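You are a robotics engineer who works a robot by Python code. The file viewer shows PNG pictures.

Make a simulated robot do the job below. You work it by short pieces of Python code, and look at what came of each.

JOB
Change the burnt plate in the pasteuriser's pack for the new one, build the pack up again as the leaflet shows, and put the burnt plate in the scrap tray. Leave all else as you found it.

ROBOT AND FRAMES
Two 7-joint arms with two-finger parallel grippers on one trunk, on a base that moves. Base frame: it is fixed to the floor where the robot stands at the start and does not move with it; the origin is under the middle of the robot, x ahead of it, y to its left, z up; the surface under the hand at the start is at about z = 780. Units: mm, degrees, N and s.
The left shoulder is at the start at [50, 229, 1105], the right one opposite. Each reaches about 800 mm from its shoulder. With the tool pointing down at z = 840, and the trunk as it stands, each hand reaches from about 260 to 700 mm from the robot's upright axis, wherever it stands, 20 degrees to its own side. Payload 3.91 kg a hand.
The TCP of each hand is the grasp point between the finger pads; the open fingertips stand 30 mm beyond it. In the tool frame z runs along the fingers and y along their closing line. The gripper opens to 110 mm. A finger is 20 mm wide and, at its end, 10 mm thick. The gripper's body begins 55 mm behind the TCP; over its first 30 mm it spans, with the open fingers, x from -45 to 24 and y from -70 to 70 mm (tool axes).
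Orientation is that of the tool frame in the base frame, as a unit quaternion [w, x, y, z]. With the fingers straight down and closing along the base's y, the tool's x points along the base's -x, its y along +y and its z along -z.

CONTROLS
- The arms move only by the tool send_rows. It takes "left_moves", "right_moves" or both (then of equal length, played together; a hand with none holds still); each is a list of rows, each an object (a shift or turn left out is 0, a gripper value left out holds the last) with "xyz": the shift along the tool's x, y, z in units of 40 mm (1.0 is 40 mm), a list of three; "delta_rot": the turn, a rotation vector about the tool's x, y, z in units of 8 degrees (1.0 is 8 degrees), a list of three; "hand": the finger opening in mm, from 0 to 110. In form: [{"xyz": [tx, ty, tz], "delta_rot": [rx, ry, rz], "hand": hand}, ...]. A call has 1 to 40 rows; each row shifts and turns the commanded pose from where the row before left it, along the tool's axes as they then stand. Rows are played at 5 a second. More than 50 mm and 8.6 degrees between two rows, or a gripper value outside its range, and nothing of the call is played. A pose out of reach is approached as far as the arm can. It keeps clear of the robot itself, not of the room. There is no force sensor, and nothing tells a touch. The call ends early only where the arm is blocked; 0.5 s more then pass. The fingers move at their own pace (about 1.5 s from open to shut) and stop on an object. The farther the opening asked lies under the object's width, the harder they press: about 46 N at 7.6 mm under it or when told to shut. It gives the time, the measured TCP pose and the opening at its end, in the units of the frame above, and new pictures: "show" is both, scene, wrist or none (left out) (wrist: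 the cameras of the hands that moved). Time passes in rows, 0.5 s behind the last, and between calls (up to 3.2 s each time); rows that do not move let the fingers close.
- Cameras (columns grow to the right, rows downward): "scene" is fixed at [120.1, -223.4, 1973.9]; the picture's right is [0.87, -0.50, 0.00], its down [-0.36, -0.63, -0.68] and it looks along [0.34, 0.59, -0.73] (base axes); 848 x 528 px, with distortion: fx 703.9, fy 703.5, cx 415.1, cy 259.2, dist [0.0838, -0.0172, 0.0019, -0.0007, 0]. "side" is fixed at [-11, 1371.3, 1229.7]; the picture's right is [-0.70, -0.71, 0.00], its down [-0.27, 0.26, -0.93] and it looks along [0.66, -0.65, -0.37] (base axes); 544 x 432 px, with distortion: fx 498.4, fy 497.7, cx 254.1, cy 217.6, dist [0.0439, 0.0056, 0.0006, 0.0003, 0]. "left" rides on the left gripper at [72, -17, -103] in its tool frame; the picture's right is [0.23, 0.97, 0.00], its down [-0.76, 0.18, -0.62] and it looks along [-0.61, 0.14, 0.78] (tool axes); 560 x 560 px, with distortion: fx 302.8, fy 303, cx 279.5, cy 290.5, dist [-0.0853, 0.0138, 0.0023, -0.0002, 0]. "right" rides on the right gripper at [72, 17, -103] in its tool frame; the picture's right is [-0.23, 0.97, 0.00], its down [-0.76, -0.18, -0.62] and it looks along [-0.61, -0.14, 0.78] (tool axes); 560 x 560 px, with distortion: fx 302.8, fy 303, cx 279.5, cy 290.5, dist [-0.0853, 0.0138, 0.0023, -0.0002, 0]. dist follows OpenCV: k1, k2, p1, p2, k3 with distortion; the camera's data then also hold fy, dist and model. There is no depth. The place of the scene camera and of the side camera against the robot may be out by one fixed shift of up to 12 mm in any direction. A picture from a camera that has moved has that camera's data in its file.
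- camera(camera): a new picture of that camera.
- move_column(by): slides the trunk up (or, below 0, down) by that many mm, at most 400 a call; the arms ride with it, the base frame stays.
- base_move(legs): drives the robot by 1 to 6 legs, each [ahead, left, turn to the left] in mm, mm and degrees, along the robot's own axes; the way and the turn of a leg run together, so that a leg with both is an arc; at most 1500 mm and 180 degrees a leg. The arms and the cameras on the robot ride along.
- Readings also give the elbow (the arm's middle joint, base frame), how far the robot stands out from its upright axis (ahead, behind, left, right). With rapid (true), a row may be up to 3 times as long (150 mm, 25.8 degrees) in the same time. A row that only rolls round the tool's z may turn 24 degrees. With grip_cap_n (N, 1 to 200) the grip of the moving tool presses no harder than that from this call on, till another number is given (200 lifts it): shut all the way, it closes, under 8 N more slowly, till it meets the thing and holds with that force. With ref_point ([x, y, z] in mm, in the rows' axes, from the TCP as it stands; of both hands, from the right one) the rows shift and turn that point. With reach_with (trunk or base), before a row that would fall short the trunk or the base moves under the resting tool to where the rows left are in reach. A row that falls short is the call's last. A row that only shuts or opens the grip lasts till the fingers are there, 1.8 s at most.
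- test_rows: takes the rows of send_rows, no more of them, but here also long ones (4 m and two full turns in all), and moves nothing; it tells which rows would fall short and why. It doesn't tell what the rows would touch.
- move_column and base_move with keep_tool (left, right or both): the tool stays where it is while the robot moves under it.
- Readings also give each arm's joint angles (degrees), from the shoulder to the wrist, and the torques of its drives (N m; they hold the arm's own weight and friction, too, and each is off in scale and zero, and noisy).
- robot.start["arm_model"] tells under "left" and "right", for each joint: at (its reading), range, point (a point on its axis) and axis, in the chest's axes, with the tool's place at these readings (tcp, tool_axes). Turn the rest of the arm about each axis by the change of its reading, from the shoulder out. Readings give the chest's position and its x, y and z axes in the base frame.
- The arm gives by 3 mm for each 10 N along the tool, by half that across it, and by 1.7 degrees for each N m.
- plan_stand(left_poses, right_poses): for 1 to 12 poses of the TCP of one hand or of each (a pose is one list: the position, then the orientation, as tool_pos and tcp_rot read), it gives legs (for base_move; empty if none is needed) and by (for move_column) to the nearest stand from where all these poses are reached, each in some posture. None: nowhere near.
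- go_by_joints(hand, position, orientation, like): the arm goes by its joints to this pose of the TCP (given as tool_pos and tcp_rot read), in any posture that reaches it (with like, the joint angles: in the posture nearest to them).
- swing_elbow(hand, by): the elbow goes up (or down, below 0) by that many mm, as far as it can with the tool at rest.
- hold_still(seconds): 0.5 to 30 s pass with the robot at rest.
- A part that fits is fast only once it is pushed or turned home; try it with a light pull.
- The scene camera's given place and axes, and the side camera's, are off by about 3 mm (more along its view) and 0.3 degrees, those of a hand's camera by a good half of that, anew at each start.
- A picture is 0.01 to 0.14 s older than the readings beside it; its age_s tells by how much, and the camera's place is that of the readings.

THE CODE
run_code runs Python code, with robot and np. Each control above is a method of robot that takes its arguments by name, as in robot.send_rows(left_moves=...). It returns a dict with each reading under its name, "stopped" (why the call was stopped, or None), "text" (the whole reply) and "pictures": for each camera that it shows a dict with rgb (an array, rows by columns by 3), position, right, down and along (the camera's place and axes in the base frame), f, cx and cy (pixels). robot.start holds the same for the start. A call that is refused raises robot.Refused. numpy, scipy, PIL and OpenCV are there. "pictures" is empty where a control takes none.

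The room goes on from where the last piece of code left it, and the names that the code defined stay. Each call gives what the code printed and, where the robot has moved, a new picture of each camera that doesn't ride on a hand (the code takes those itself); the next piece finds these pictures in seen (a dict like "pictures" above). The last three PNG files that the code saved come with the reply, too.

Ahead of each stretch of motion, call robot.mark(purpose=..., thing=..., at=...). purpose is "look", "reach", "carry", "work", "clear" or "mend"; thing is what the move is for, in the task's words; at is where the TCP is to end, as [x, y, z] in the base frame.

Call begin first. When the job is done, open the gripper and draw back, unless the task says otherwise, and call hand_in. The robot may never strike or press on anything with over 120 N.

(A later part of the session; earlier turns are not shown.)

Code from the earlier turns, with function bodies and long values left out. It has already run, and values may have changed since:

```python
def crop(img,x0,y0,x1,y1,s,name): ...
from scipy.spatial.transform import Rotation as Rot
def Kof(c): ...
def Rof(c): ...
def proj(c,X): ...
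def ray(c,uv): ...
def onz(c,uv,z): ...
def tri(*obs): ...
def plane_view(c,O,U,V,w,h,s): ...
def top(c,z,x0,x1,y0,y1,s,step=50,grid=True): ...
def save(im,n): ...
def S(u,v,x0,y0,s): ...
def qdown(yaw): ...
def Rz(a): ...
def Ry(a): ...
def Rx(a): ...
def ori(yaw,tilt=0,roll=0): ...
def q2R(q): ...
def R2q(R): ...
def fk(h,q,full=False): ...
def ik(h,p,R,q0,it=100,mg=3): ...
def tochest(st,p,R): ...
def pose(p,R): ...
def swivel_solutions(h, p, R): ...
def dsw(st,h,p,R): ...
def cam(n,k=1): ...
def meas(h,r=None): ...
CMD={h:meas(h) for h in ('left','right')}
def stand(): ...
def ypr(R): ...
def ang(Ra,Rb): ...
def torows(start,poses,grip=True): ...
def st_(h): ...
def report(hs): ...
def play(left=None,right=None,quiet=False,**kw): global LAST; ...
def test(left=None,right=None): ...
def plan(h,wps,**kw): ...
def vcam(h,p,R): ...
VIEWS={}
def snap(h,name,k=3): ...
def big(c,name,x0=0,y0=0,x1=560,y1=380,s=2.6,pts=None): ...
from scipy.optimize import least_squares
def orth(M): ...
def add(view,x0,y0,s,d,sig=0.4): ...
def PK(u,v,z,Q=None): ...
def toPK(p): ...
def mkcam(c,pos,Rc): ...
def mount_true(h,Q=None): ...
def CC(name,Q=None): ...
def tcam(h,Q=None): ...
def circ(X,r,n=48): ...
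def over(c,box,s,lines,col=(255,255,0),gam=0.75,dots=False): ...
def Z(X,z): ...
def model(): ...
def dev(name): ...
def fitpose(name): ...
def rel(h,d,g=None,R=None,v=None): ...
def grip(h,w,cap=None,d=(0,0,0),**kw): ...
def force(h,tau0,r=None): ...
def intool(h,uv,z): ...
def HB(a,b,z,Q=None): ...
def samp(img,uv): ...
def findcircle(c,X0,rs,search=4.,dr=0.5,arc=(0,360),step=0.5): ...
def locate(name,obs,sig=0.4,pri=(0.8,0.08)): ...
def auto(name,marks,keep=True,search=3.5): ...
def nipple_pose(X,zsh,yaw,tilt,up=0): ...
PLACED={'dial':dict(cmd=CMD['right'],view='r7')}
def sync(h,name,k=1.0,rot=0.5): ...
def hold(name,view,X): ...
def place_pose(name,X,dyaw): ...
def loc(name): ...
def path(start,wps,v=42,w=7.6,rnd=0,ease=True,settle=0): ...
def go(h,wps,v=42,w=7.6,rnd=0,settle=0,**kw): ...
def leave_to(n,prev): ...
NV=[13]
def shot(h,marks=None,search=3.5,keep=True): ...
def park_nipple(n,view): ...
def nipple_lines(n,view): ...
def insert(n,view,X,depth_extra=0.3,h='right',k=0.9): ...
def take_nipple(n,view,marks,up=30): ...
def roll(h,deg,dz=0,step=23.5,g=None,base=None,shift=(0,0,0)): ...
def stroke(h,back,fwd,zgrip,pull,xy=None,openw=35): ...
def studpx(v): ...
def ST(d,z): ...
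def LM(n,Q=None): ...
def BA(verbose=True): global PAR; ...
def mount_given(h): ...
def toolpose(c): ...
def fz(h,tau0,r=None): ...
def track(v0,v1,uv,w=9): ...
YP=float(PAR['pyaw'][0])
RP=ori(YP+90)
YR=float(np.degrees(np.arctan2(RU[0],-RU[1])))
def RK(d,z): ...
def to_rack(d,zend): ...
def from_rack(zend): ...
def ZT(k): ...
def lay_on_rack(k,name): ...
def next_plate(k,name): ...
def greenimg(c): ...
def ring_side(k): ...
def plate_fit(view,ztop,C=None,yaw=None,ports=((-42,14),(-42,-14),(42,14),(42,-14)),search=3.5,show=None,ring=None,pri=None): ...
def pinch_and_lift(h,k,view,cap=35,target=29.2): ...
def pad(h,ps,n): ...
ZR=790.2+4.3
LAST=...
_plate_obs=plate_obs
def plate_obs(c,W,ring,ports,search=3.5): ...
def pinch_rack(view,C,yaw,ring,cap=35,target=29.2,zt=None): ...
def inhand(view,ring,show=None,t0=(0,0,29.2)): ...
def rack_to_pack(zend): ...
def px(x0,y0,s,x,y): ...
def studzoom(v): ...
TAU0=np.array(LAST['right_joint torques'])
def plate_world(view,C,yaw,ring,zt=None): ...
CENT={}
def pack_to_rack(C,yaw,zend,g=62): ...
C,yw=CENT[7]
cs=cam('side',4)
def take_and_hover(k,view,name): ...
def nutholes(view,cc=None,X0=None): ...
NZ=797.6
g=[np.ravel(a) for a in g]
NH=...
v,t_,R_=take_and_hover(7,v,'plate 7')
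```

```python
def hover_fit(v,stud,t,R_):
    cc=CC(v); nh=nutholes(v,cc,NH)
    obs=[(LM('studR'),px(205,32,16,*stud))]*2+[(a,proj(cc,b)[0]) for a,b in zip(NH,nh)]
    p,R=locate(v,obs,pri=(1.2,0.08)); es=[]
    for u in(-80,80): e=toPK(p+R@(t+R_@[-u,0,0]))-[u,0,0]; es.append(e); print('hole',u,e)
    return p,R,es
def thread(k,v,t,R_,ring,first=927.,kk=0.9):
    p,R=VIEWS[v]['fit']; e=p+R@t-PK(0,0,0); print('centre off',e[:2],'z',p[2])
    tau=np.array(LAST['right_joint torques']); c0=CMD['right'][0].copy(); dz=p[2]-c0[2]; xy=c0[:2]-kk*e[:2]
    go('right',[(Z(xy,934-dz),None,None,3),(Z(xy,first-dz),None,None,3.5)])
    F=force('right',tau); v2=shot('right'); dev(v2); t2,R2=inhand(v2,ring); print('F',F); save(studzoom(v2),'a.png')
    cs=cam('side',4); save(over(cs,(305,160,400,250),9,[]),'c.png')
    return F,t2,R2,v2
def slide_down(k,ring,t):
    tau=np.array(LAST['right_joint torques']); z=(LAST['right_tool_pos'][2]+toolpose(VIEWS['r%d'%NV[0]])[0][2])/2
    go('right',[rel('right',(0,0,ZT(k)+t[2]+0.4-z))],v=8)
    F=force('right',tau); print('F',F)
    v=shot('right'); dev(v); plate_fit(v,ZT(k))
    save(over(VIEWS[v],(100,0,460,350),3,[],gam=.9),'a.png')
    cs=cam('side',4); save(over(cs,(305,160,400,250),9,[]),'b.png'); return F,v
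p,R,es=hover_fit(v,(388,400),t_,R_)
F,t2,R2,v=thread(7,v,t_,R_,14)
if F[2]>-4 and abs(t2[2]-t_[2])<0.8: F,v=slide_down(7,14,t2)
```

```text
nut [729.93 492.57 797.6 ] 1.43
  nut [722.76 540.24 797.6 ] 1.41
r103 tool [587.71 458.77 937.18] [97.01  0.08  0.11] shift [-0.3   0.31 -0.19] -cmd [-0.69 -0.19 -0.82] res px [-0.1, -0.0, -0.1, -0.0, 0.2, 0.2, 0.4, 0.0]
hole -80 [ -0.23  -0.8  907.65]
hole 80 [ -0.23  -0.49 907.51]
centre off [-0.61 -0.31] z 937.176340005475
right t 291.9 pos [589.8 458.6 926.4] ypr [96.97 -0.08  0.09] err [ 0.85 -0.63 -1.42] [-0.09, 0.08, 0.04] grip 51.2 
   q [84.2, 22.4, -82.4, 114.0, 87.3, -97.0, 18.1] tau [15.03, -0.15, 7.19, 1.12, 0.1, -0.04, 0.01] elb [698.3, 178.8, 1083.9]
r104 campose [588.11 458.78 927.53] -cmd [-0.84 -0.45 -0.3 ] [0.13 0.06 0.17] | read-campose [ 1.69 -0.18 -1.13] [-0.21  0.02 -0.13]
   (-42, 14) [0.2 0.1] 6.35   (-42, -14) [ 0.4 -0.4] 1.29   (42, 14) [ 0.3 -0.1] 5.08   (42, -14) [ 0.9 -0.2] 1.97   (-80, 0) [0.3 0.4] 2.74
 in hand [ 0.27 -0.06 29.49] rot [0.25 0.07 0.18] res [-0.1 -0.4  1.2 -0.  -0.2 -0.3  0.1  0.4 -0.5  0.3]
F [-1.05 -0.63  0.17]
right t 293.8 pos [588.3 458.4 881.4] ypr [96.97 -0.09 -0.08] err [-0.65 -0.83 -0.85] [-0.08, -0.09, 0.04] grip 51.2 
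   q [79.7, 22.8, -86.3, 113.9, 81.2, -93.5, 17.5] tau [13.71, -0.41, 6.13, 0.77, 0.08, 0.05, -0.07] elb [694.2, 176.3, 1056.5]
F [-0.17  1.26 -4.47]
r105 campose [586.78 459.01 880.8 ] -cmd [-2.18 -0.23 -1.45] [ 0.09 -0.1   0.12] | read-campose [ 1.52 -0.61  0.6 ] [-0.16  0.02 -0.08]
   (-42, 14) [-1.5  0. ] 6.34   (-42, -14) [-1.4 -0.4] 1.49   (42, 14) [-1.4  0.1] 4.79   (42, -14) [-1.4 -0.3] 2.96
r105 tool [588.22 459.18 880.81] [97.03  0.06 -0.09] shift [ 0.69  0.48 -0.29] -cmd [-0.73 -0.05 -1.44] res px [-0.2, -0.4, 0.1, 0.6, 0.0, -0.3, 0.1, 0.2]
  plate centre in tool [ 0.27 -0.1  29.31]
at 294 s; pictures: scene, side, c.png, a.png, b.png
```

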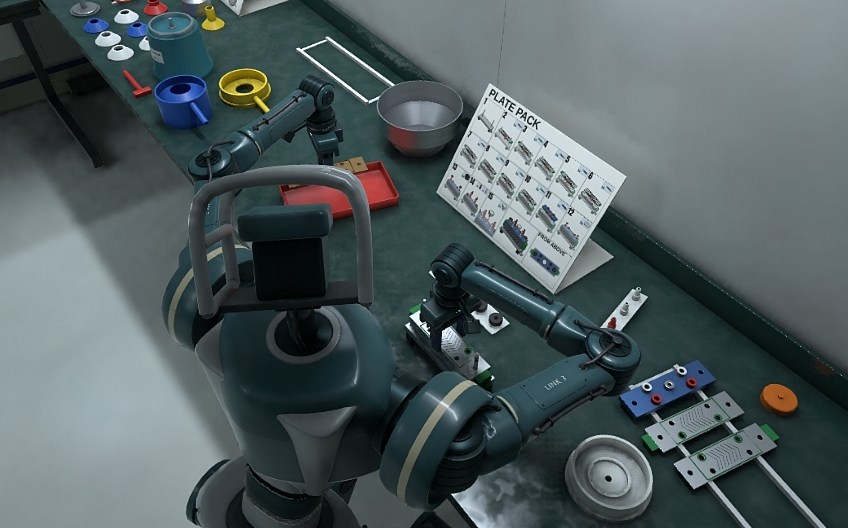

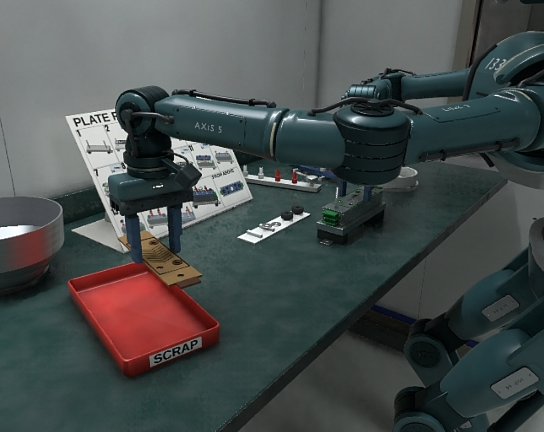

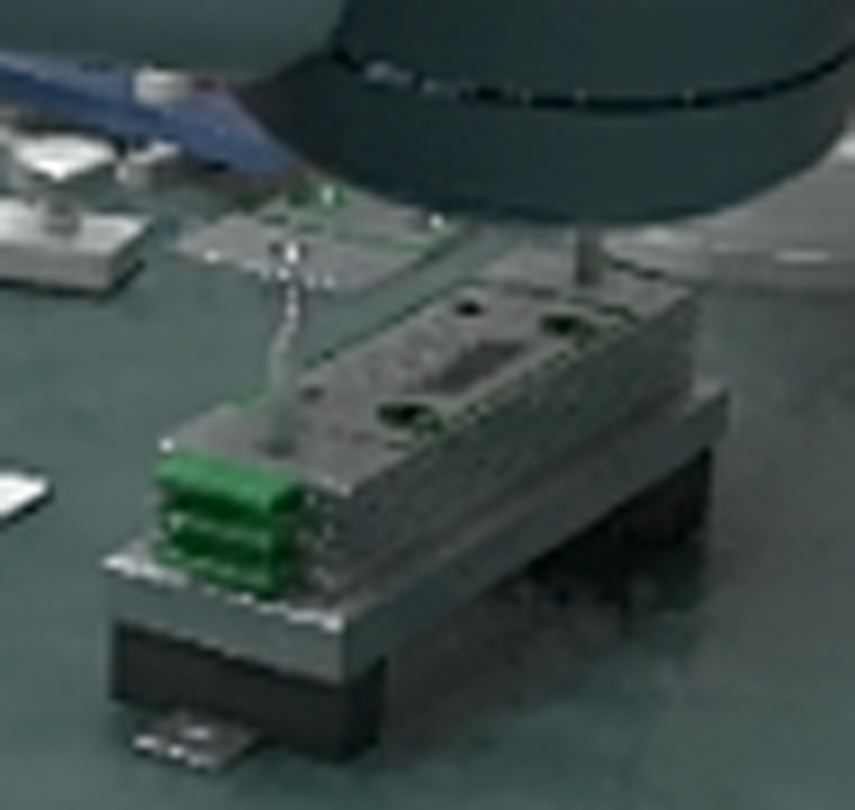

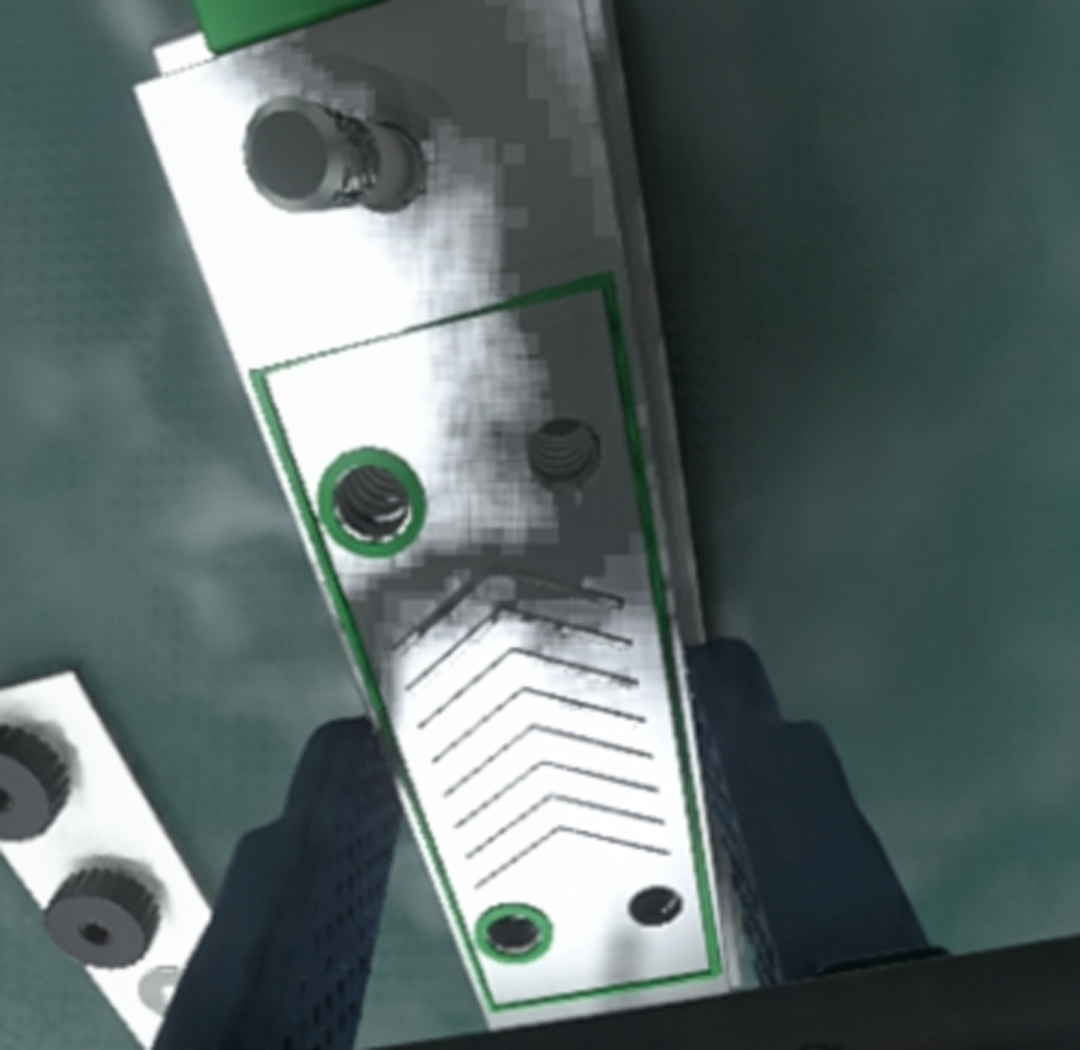

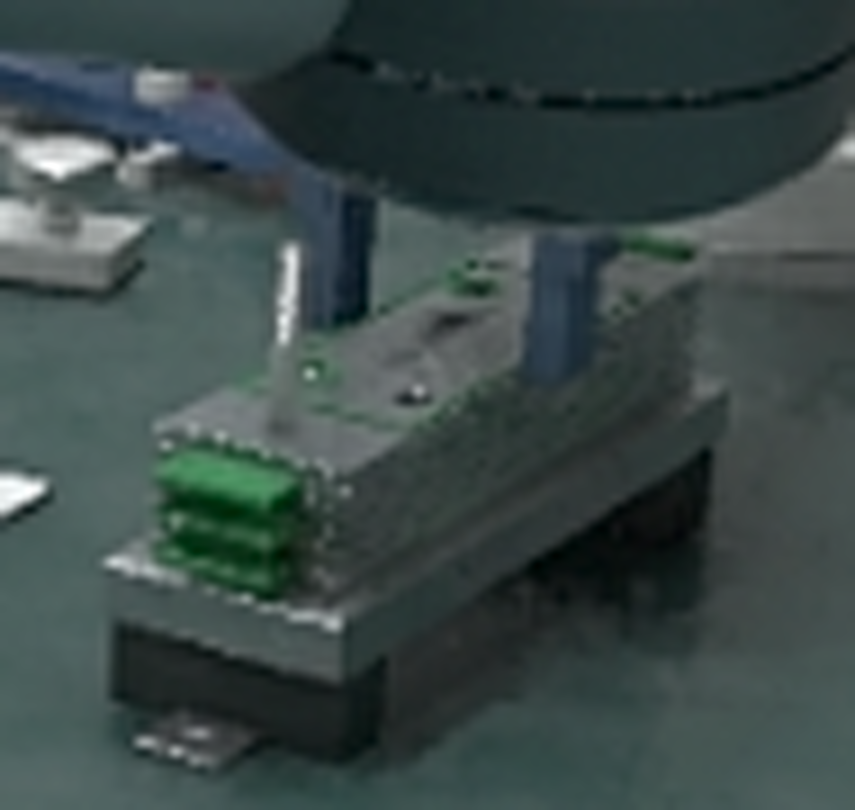

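```python
def release_and_fetch(name_prev,k,name):
    robot.mark(purpose='clear',thing=name_prev,at=list(PK(0,0,945)))
    grip('right',60,quiet=True)
    C,yw=CENT[k]
    robot.mark(purpose='reach',thing=name,at=list(Z(C,ZR+29.3)))
    go('right',pack_to_rack(C,yw+90,ZR+46),rnd=0.8,settle=1)
    v=shot('right'); p,R=plate_fit(v,ZR,C=C,yaw=yw,ring=ring_side(k),show='c.png')
    e=R.T@(Z(C,ZR)-p); assert np.abs(e[:2]).max()<4
    return take_and_hover(k,v,name)
v,t_,R_=release_and_fetch('plate 7',8,'plate 8')
```

```text
right t 299.0 pos [909.8  36.2 840.7] ypr [-3.55  0.23  0.01] err [0.76 0.42 0.2 ] [-0.01, -0.23, 0.36] grip 62.4 
   q [74.0, 67.3, -80.6, 63.5, 86.9, -82.2, 23.4] tau [13.13, 3.17, 6.59, 1.05, 0.1, -0.03, -0.06] elb [622.8, -47.3, 1068.5]
   (-42, 14) [1.  0.3] 3.36   (-42, -14) [1.2 0.3] 5.66   (42, 14) [1.  0.5] 1.96   (42, -14) [1.5 0.3] 4.72
r106 tool [910.4   36.05 840.38] [-3.53  0.11  0.12] shift [-0.24 -0.24 -0.25] -cmd [ 1.36  0.28 -0.12] res px [0.1, 0.2, 0.0, -0.2, -0.2, 0.3, -0.0, -0.4]
  plate centre in tool [ 1.43 -0.46 45.88]
   (-42, 14) [0.8 0.3] 3.14   (-42, -14) [1.1 0.1] 5.98   (42, 14) [0.5 0.5] 2.06   (42, -14) [1.  0.2] 4.81
r107 tool [908.28  35.14 824.48] [-4.02  0.08 -0.04] shift [-0.84 -0.71 -0.16] -cmd [-0.77 -0.63  0.28] res px [0.1, 0.4, 0.1, -0.4, -0.2, 0.3, -0.1, -0.4]
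  plate centre in tool [-0.68  0.71 29.98]
corr (tool) [-0.72  0.69  0.78]
width 51.2
   (-42, 14) [0.4 0.1] 3.16   (-42, -14) [ 0.8 -0.1] 6.01   (42, 14) [-0.1  0. ] 2.01   (42, -14) [ 0.4 -0.4] 4.75
r108 tool [907.75  35.95 824.51] [-3.92  0.15 -0.02] shift [-0.17 -0.45 -0.02] -cmd [-1.33 -0.37  1.09] res px [0.1, 0.5, -0.2, -0.4, -0.0, 0.3, 0.2, -0.4]
  plate centre in tool [-1.22 -0.07 30.02]
   (-42, 14) [-0.9  0.2] 3.15   (-42, -14) [-1.2  0. ] 6.01   (42, 14) [-0.2  0.2] 2.0   (42, -14) [-0.7 -0.2] 4.77   (-80, 0) [-1.1  0.2] 3.45
 in hand [-1.11 -0.04 29.7 ] rot [-0.22  0.31  0.16] res [-0.   0.2  0.1 -0.3 -0.2  0.3  0.1 -0.2 -0.   0. ]
right t 306.0 pos [586.6 459.  937.4] ypr [97.13 -0.09 -0.08] err [-1.8   0.04 -0.6 ] [-0.08, -0.09, 0.2] grip 51.2 
   q [85.1, 22.1, -81.5, 114.4, 88.5, -98.0, 18.6] tau [15.85, -0.15, 7.23, 0.63, 0.2, -0.06, 0.03] elb [695.5, 185.8, 1085.4]
r109 campose [586.96 458.97 936.45] -cmd [-1.43  0.01 -1.55] [-0.1  -0.1   0.12] | read-campose [-0.36  0.03  0.95] [0.03 0.01 0.08]
   (-42, 14) [-0.9  0.2] 2.62   (-42, -14) [-1.1  0.1] 6.4   (42, 14) [0.  0.3] 2.02   (42, -14) [-0.5 -0.1] 5.29   (-80, 0) [-1.2 -0. ] 2.98
 in hand [-1.16 -0.02 29.97] rot [-0.2   0.32  0.04] res [-0.   0.3 -0.2 -0.1 -0.1  0.3  0.1 -0.2  0.2 -0.2]
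at 306 s; pictures: scene, side, c.png, a.png, b.png
```

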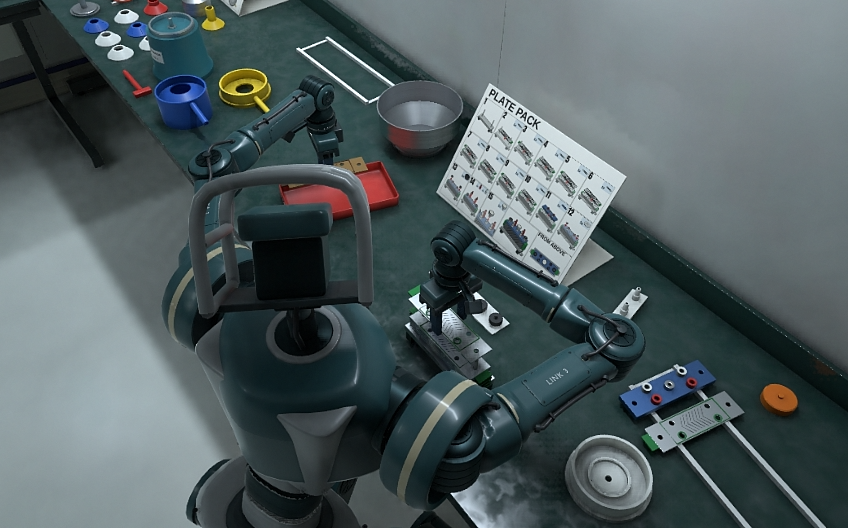

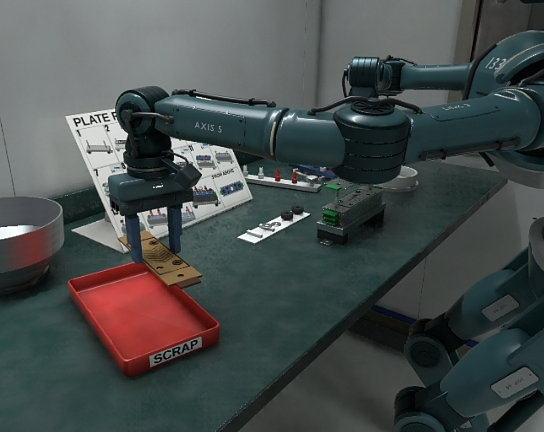

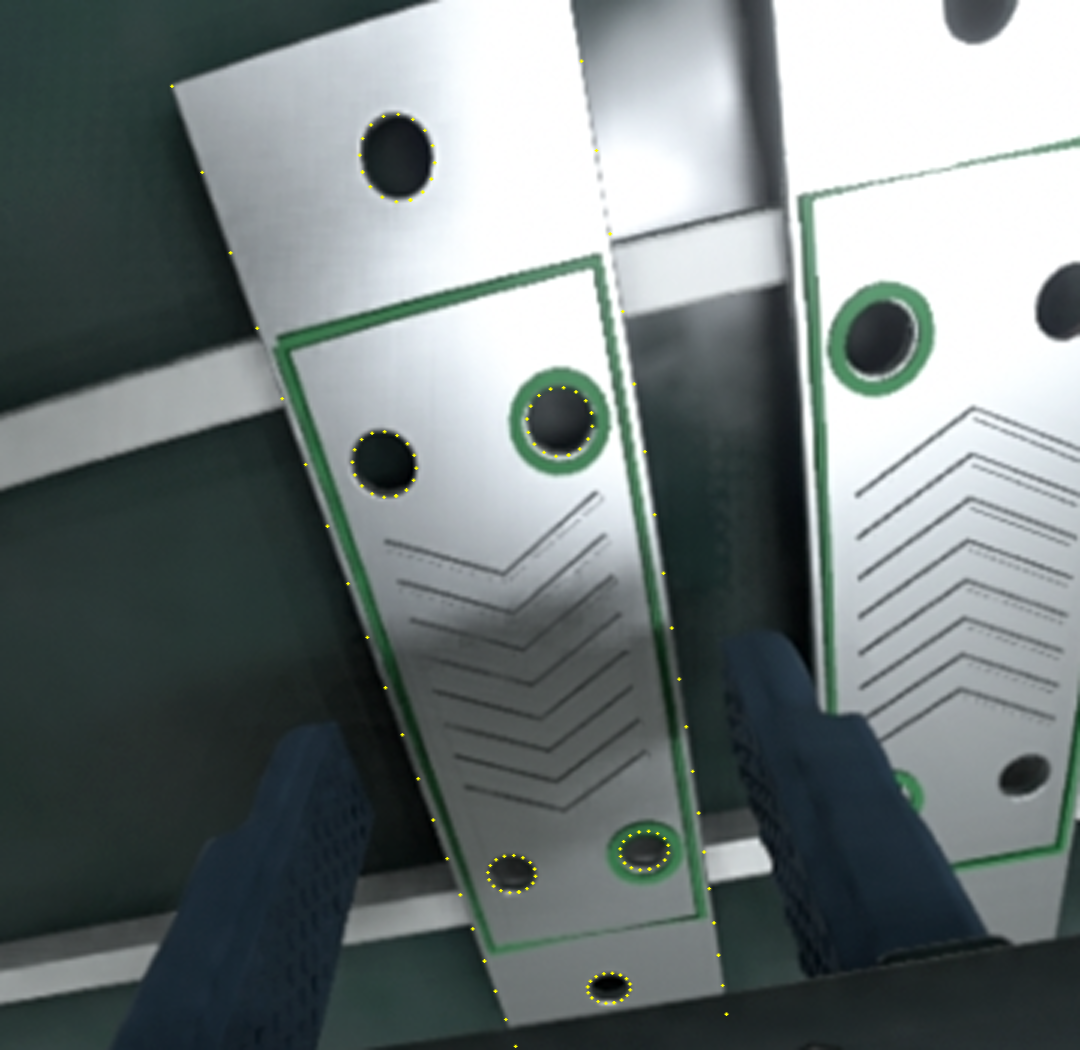

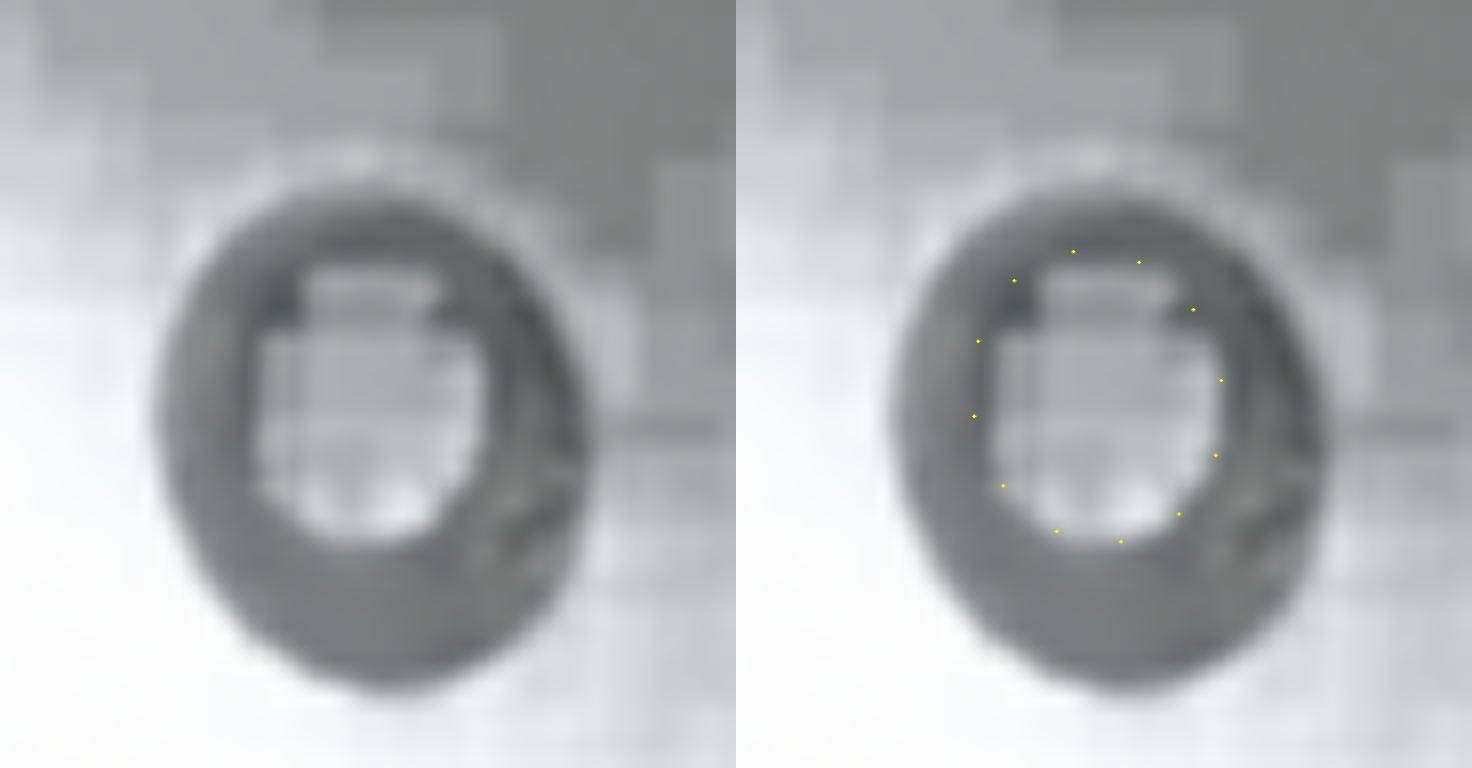

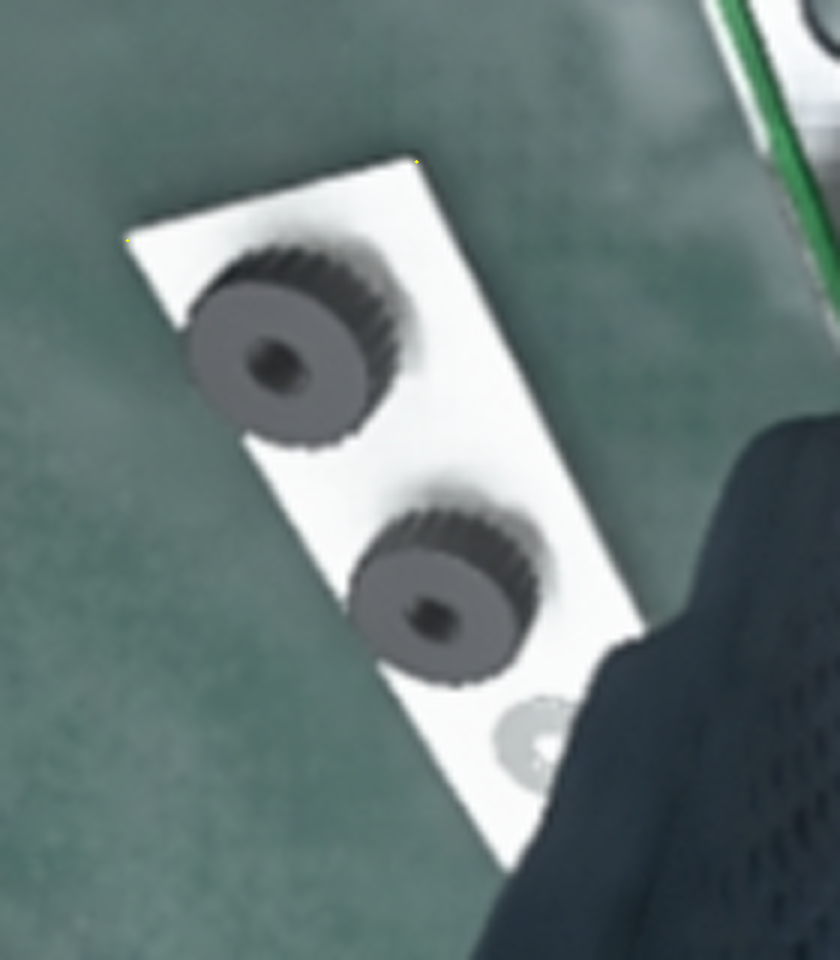

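```python
p,R,es=hover_fit(v,(362,400),t_,R_)
F,t2,R2,v=thread(8,v,t_,R_,-14,first=927.5,kk=0.8)
if F[2]>-4 and abs(t2[2]-t_[2])<0.8: F,v=slide_down(8,-14,t2)
```

```text
nut [729.63 491.37 797.6 ] 1.46
  nut [721.86 539.14 797.6 ] 1.44
r109 tool [586.58 458.92 937.57] [97.23 -0.06 -0.04] shift [-0.2  -0.06  0.65] -cmd [-1.82 -0.03 -0.43] res px [-0.1, -0.1, -0.1, -0.1, 0.8, 0.6, 0.1, 0.0]
hole -80 [  1.32  -1.43 908.14]
hole 80 [  1.31  -2.12 907.07]
centre off [-1.92  1.09] z 937.5719376089313
right t 307.3 pos [587.9 457.5 927.3] ypr [97.13 -0.25 -0.07] err [-2.04 -0.59 -0.63] [-0.24, -0.1, 0.2] grip 51.2 
   q [84.1, 22.5, -82.4, 114.4, 87.1, -97.2, 18.1] tau [15.07, 0.51, 7.73, 1.31, 0.05, -0.03, -0.1] elb [697.7, 184.1, 1079.8]
r110 campose [588.19 458.07 925.49] -cmd [-1.75 -0.02 -2.44] [-0.22 -0.02  0.23] | read-campose [-0.29 -0.57  1.81] [-0.02 -0.08 -0.03]
   (-42, 14) [-0.9  0.3] 2.44   (-42, -14) [-1.1  0.1] 6.3   (42, 14) [0.  0.3] 2.01   (42, -14) [-0.6 -0.1] 5.25   (-80, 0) [-1.1  0.2] 3.15
 in hand [-1.09  0.04 29.83] rot [-0.23  0.32  0.12] res [-0.1  0.2  0.  -0.2 -0.1  0.3  0.1 -0.3  0.1 -0. ]
F [-0.55 -1.65  0.3 ]
right t 308.9 pos [588.  457.5 887.6] ypr [97.13 -0.16  0.01] err [-1.94 -0.59 -0.66] [-0.16, -0.01, 0.2] grip 51.2 
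   q [80.1, 22.9, -85.8, 114.2, 81.8, -94.1, 17.5] tau [15.53, 0.3, 6.9, 1.95, 0.1, -0.19, -0.09] elb [695.2, 177.0, 1057.9]
F [-1.03 -1.69  0.7 ]
r111 campose [587.6  456.62 887.32] -cmd [-2.34 -1.47 -0.94] [-0.13 -0.12  0.13] | read-campose [0.4  0.88 0.28] [-0.03  0.11  0.07]
   (-42, 14) [-0.6 -1. ] 3.32   (-42, -14) [-0.9 -0.9] 6.02   (42, 14) [-0.7 -0.7] 2.9   (42, -14) [-1.  -0.3] 4.82
r111 tool [588.42 457.76 886.57] [97.07 -0.13 -0.12] shift [ 0.62  0.7  -0.89] -cmd [-1.51 -0.33 -1.7 ] res px [0.2, 0.1, -0.1, -0.1, 0.1, 0.3, -0.2, -0.2]
  plate centre in tool [-1.26 -0.06 30.06]
at 309 s; pictures: scene, side, c.png, a.png, b.png
```

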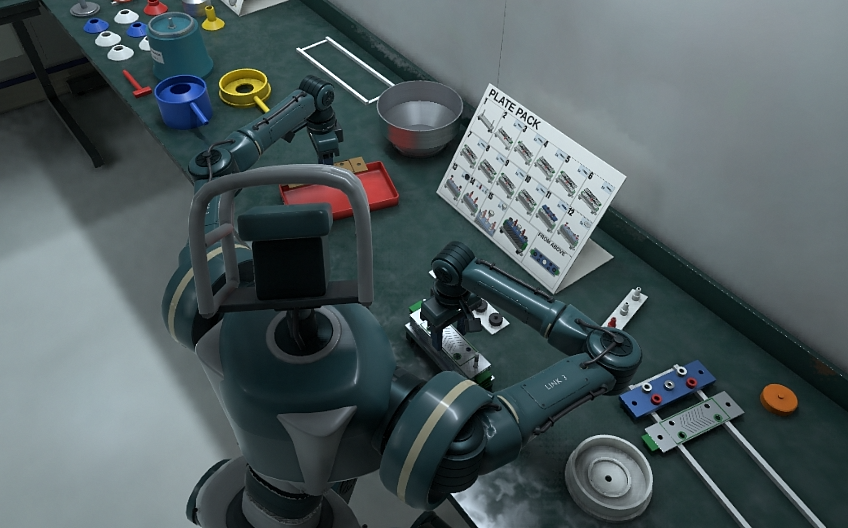

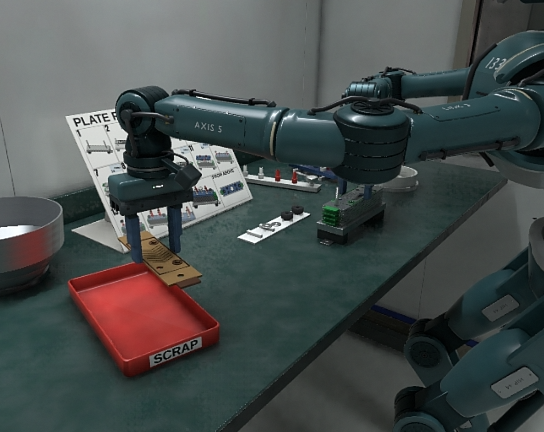

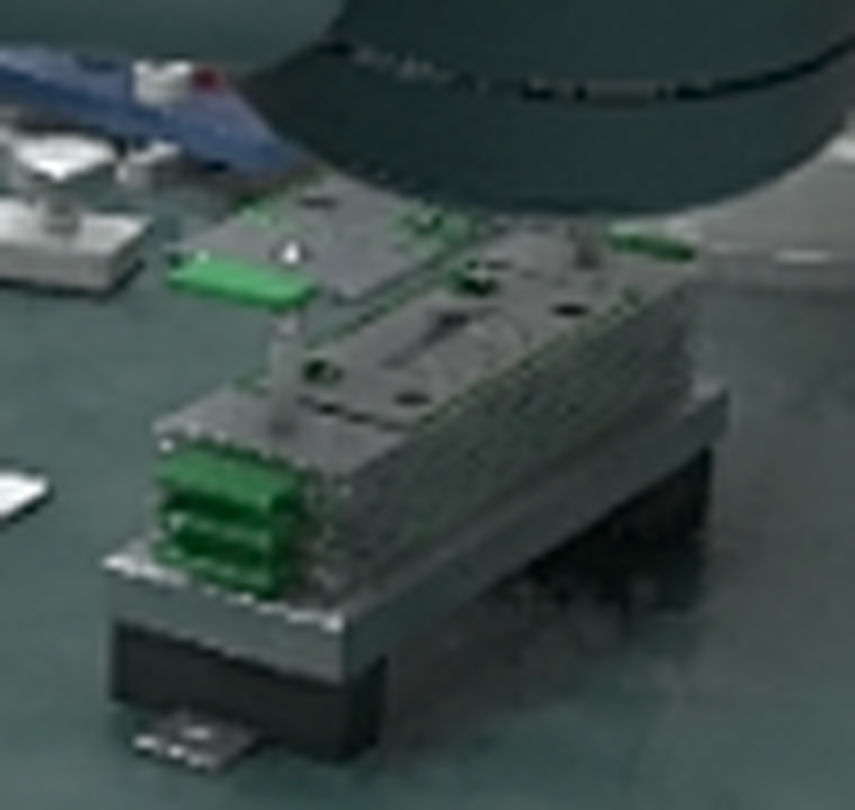

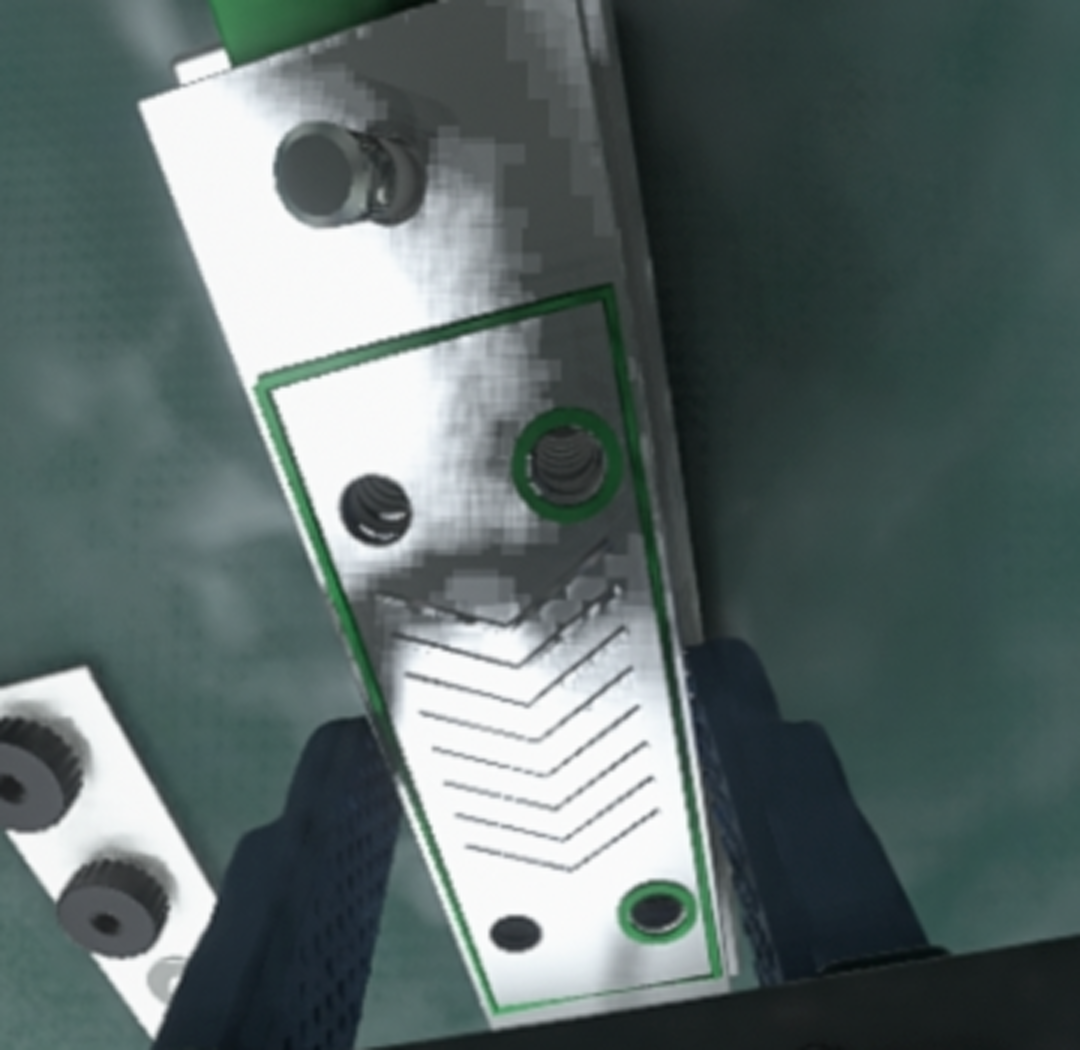

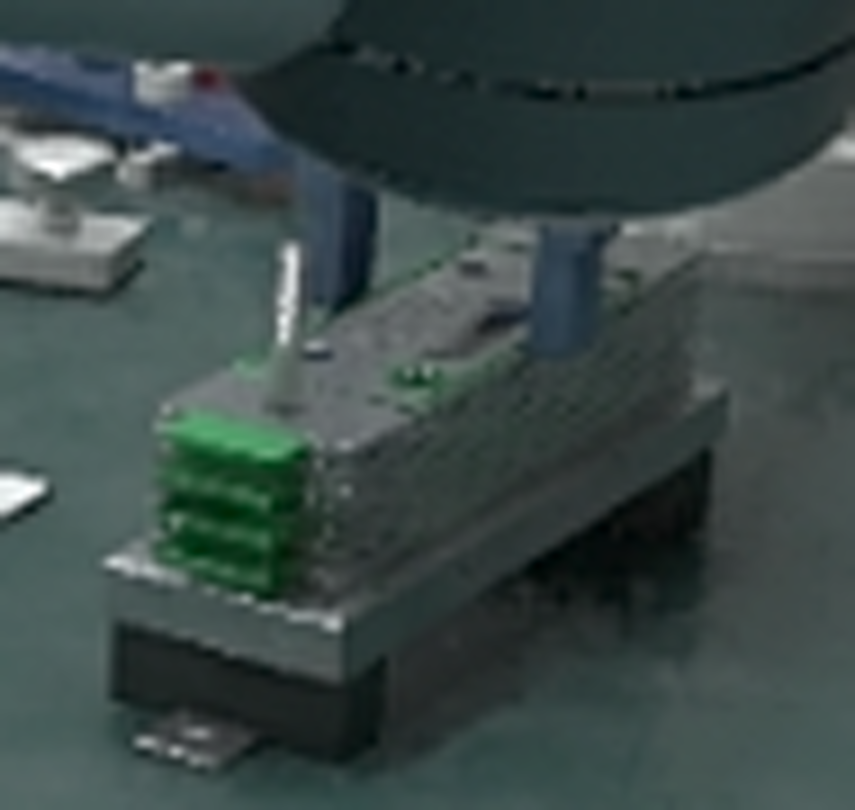

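```python
tau=np.array(LAST['right_joint torques'])
go('right',[rel('right',(0.6,0.2,-1.5))],v=2); F=force('right',tau); print(F)
assert F[2]<-0.5
v,t_,R_=release_and_fetch('plate 8',9,'plate 9')
```

```text
right t 309.4 pos [589.  457.6 887.1] ypr [97.13 -0.    0.  ] err [-1.54 -0.69  0.34] [0.0, 0.0, 0.2] grip 51.2 
   q [80.0, 23.0, -85.8, 114.1, 81.7, -94.0, 17.2] tau [14.67, 1.06, 7.08, 1.59, -0.03, -0.08, -0.02] elb [695.2, 177.0, 1057.9]
[ 1.1   0.11 -1.72]
right t 314.3 pos [913.9 110.9 840.6] ypr [-3.44  0.23  0.01] err [ 0.76 -0.87  0.1 ] [-0.01, -0.23, 0.26] grip 62.0 
   q [71.6, 60.3, -76.4, 66.2, 82.7, -84.0, 32.7] tau [15.16, 3.91, 6.73, 1.71, 0.09, 0.0, -0.02] elb [645.4, -20.5, 1065.7]
   (-42, 14) [-0.2 -0.8] 5.71   (-42, -14) [-0.5 -0.3] 3.28   (42, 14) [ 0.3 -0.7] 4.66   (42, -14) [ 0.  -0.3] 2.51
r112 tool [914.37 111.07 839.93] [-3.44  0.07 -0.01] shift [ 0.51  0.26 -0.84] -cmd [ 1.22 -0.7  -0.57] res px [0.2, -0.5, -0.2, 0.3, 0.1, -0.2, -0.1, 0.3]
  plate centre in tool [ 1.32  0.63 45.43]
   (-42, 14) [-0.6  0.2] 5.84   (-42, -14) [-0.8  0.5] 3.36   (42, 14) [-0.5  0. ] 4.61   (42, -14) [-0.9  0.3] 2.52
r113 tool [912.39 112.25 824.82] [-4.01  0.11 -0.09] shift [-0.01 -0.49 -0.19] -cmd [-0.75  0.48  0.62] res px [0.0, -0.4, -0.3, 0.3, 0.3, -0.2, 0.1, 0.4]
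  plate centre in tool [-0.73 -0.38 30.32]
corr (tool) [-0.78 -0.42  1.12]
width 51.1
   (-42, 14) [-0.2  0. ] 5.77   (-42, -14) [-0.5  0.4] 3.34   (42, 14) [0.1 0. ] 4.69   (42, -14) [-0.3  0.4] 2.56
r114 tool [911.94 111.92 823.64] [-3.9   0.02  0.01] shift [ 0.39  0.14 -0.19] -cmd [-1.18  0.49  0.56] res px [0.1, -0.5, -0.2, 0.3, 0.2, -0.2, -0.1, 0.4]
  plate centre in tool [-1.2  -0.07 29.14]
   (-42, 14) [-1.4 -0.4] 5.81   (-42, -14) [-1.  -0.1] 3.36   (42, 14) [-1.4  0. ] 4.7   (42, -14) [-0.9  0.2] 2.55   (-80, 0) [-1.2 -0.1] 3.38
 in hand [-1.17 -0.01 29.13] rot [ 0.26  0.08 -0.13] res [ 0.4 -0.5  0.1  0.4  0.1 -0.2 -0.1  0.3 -0.4 -0. ]
right t 320.8 pos [588.3 459.5 938.6] ypr [96.49 -0.    0.  ] err [-0.1   0.54  0.6 ] [0.0, 0.0, -0.45] grip 50.9 
   q [85.5, 22.1, -81.6, 114.0, 89.0, -97.9, 18.8] tau [15.34, 0.48, 7.22, 0.36, 0.15, -0.06, -0.05] elb [696.3, 184.6, 1086.9]
r115 campose [587.32 460.04 938.52] -cmd [-1.08  1.09  0.52] [-0.03  0.11 -0.29] | read-campose [ 0.98 -0.54  0.08] [ 0.02 -0.11 -0.16]
   (-42, 14) [-1.5 -0.2] 6.31   (-42, -14) [-0.6 -0.7] 0.74   (42, 14) [-1.4  0. ] 5.11   (42, -14) [-0.6  0.1] 1.85   (-80, 0) [-1.3 -0.3] 2.69
 in hand [-1.24 -0.18 29.85] rot [ 0.34 -0.54 -0.3 ] res [-0.2 -1.   0.9  0.5  0.  -0.3 -0.   0.4 -0.3  0.1]
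at 321 s; pictures: scene, side, c.png, a.png, b.png
```

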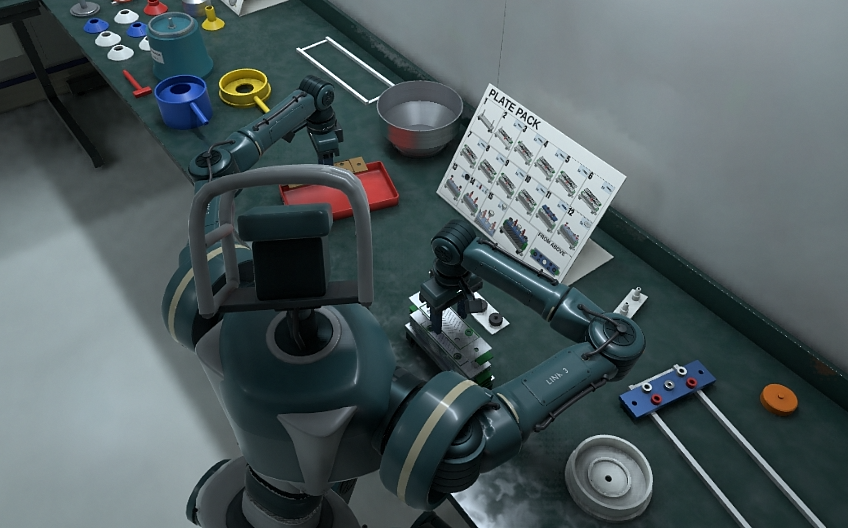

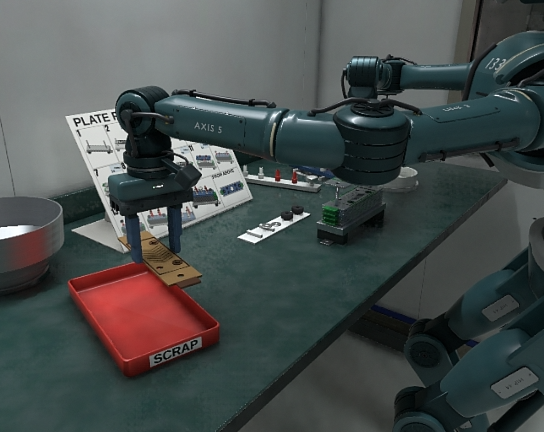

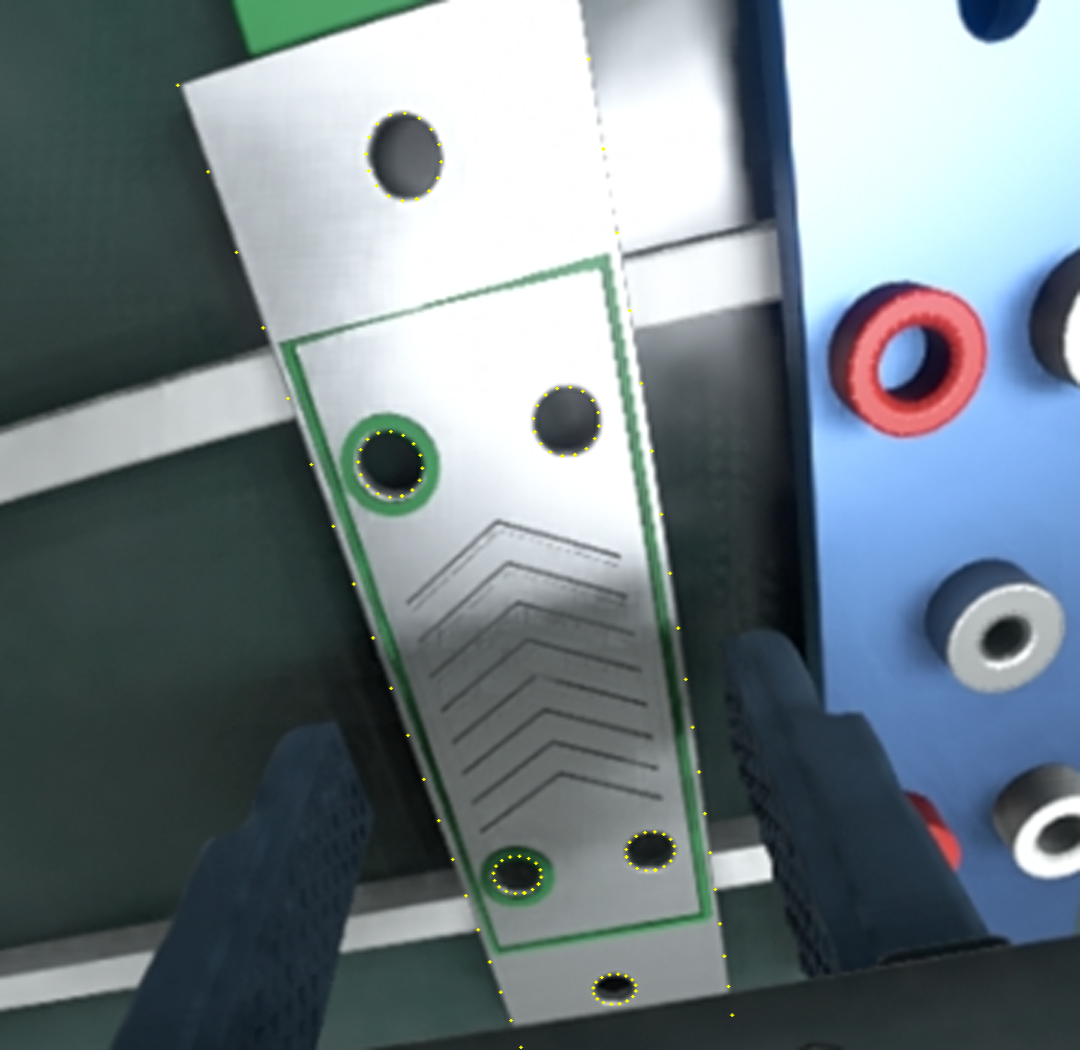

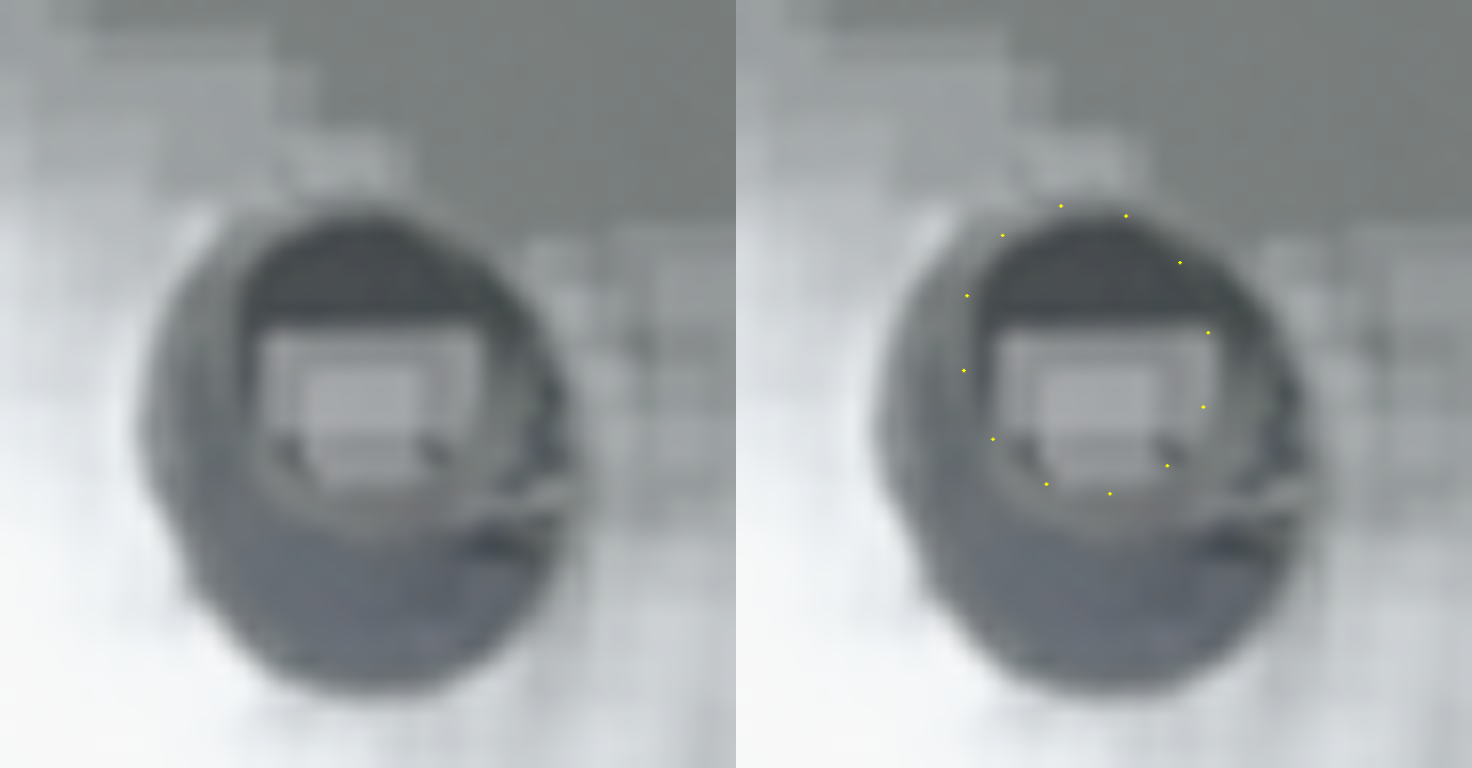

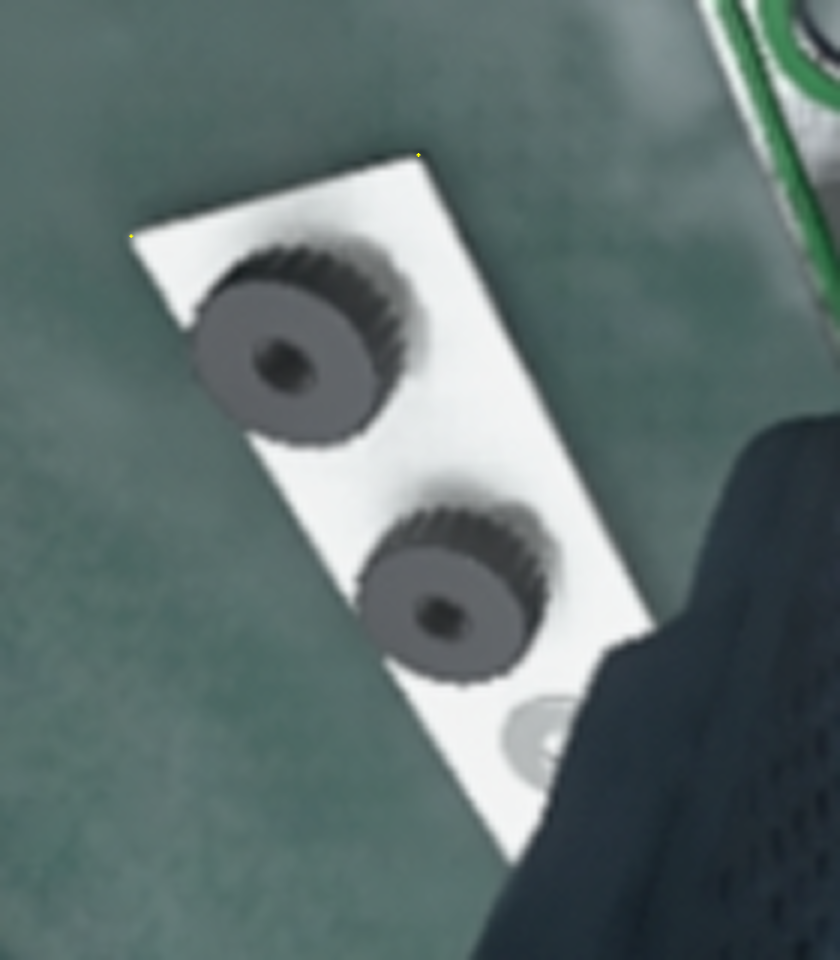

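```python
t_=np.array([-1.2,-0.05,29.35]); R_=Rot.from_rotvec(np.radians([0.2,0.05,-0.17])).as_matrix()
p,R=None,None
p,R,es=hover_fit(v,(362,348),t_,R_)
```

```text
nut [729.53 492.57 797.6 ] 1.47
  nut [722.16 540.34 797.6 ] 1.4
r115 tool [587.54 460.04 938.24] [96.74  0.01  0.16] shift [-0.27  0.27 -0.32] -cmd [-0.86  1.08  0.24] res px [-0.1, -0.0, -0.1, -0.0, 0.3, 0.3, 0.2, -0.1]
hole -80 [  2.39  -0.8  908.94]
hole 80 [  2.39  -0.69 908.84]
at 321 s; pictures: none, as the robot has not moved
```

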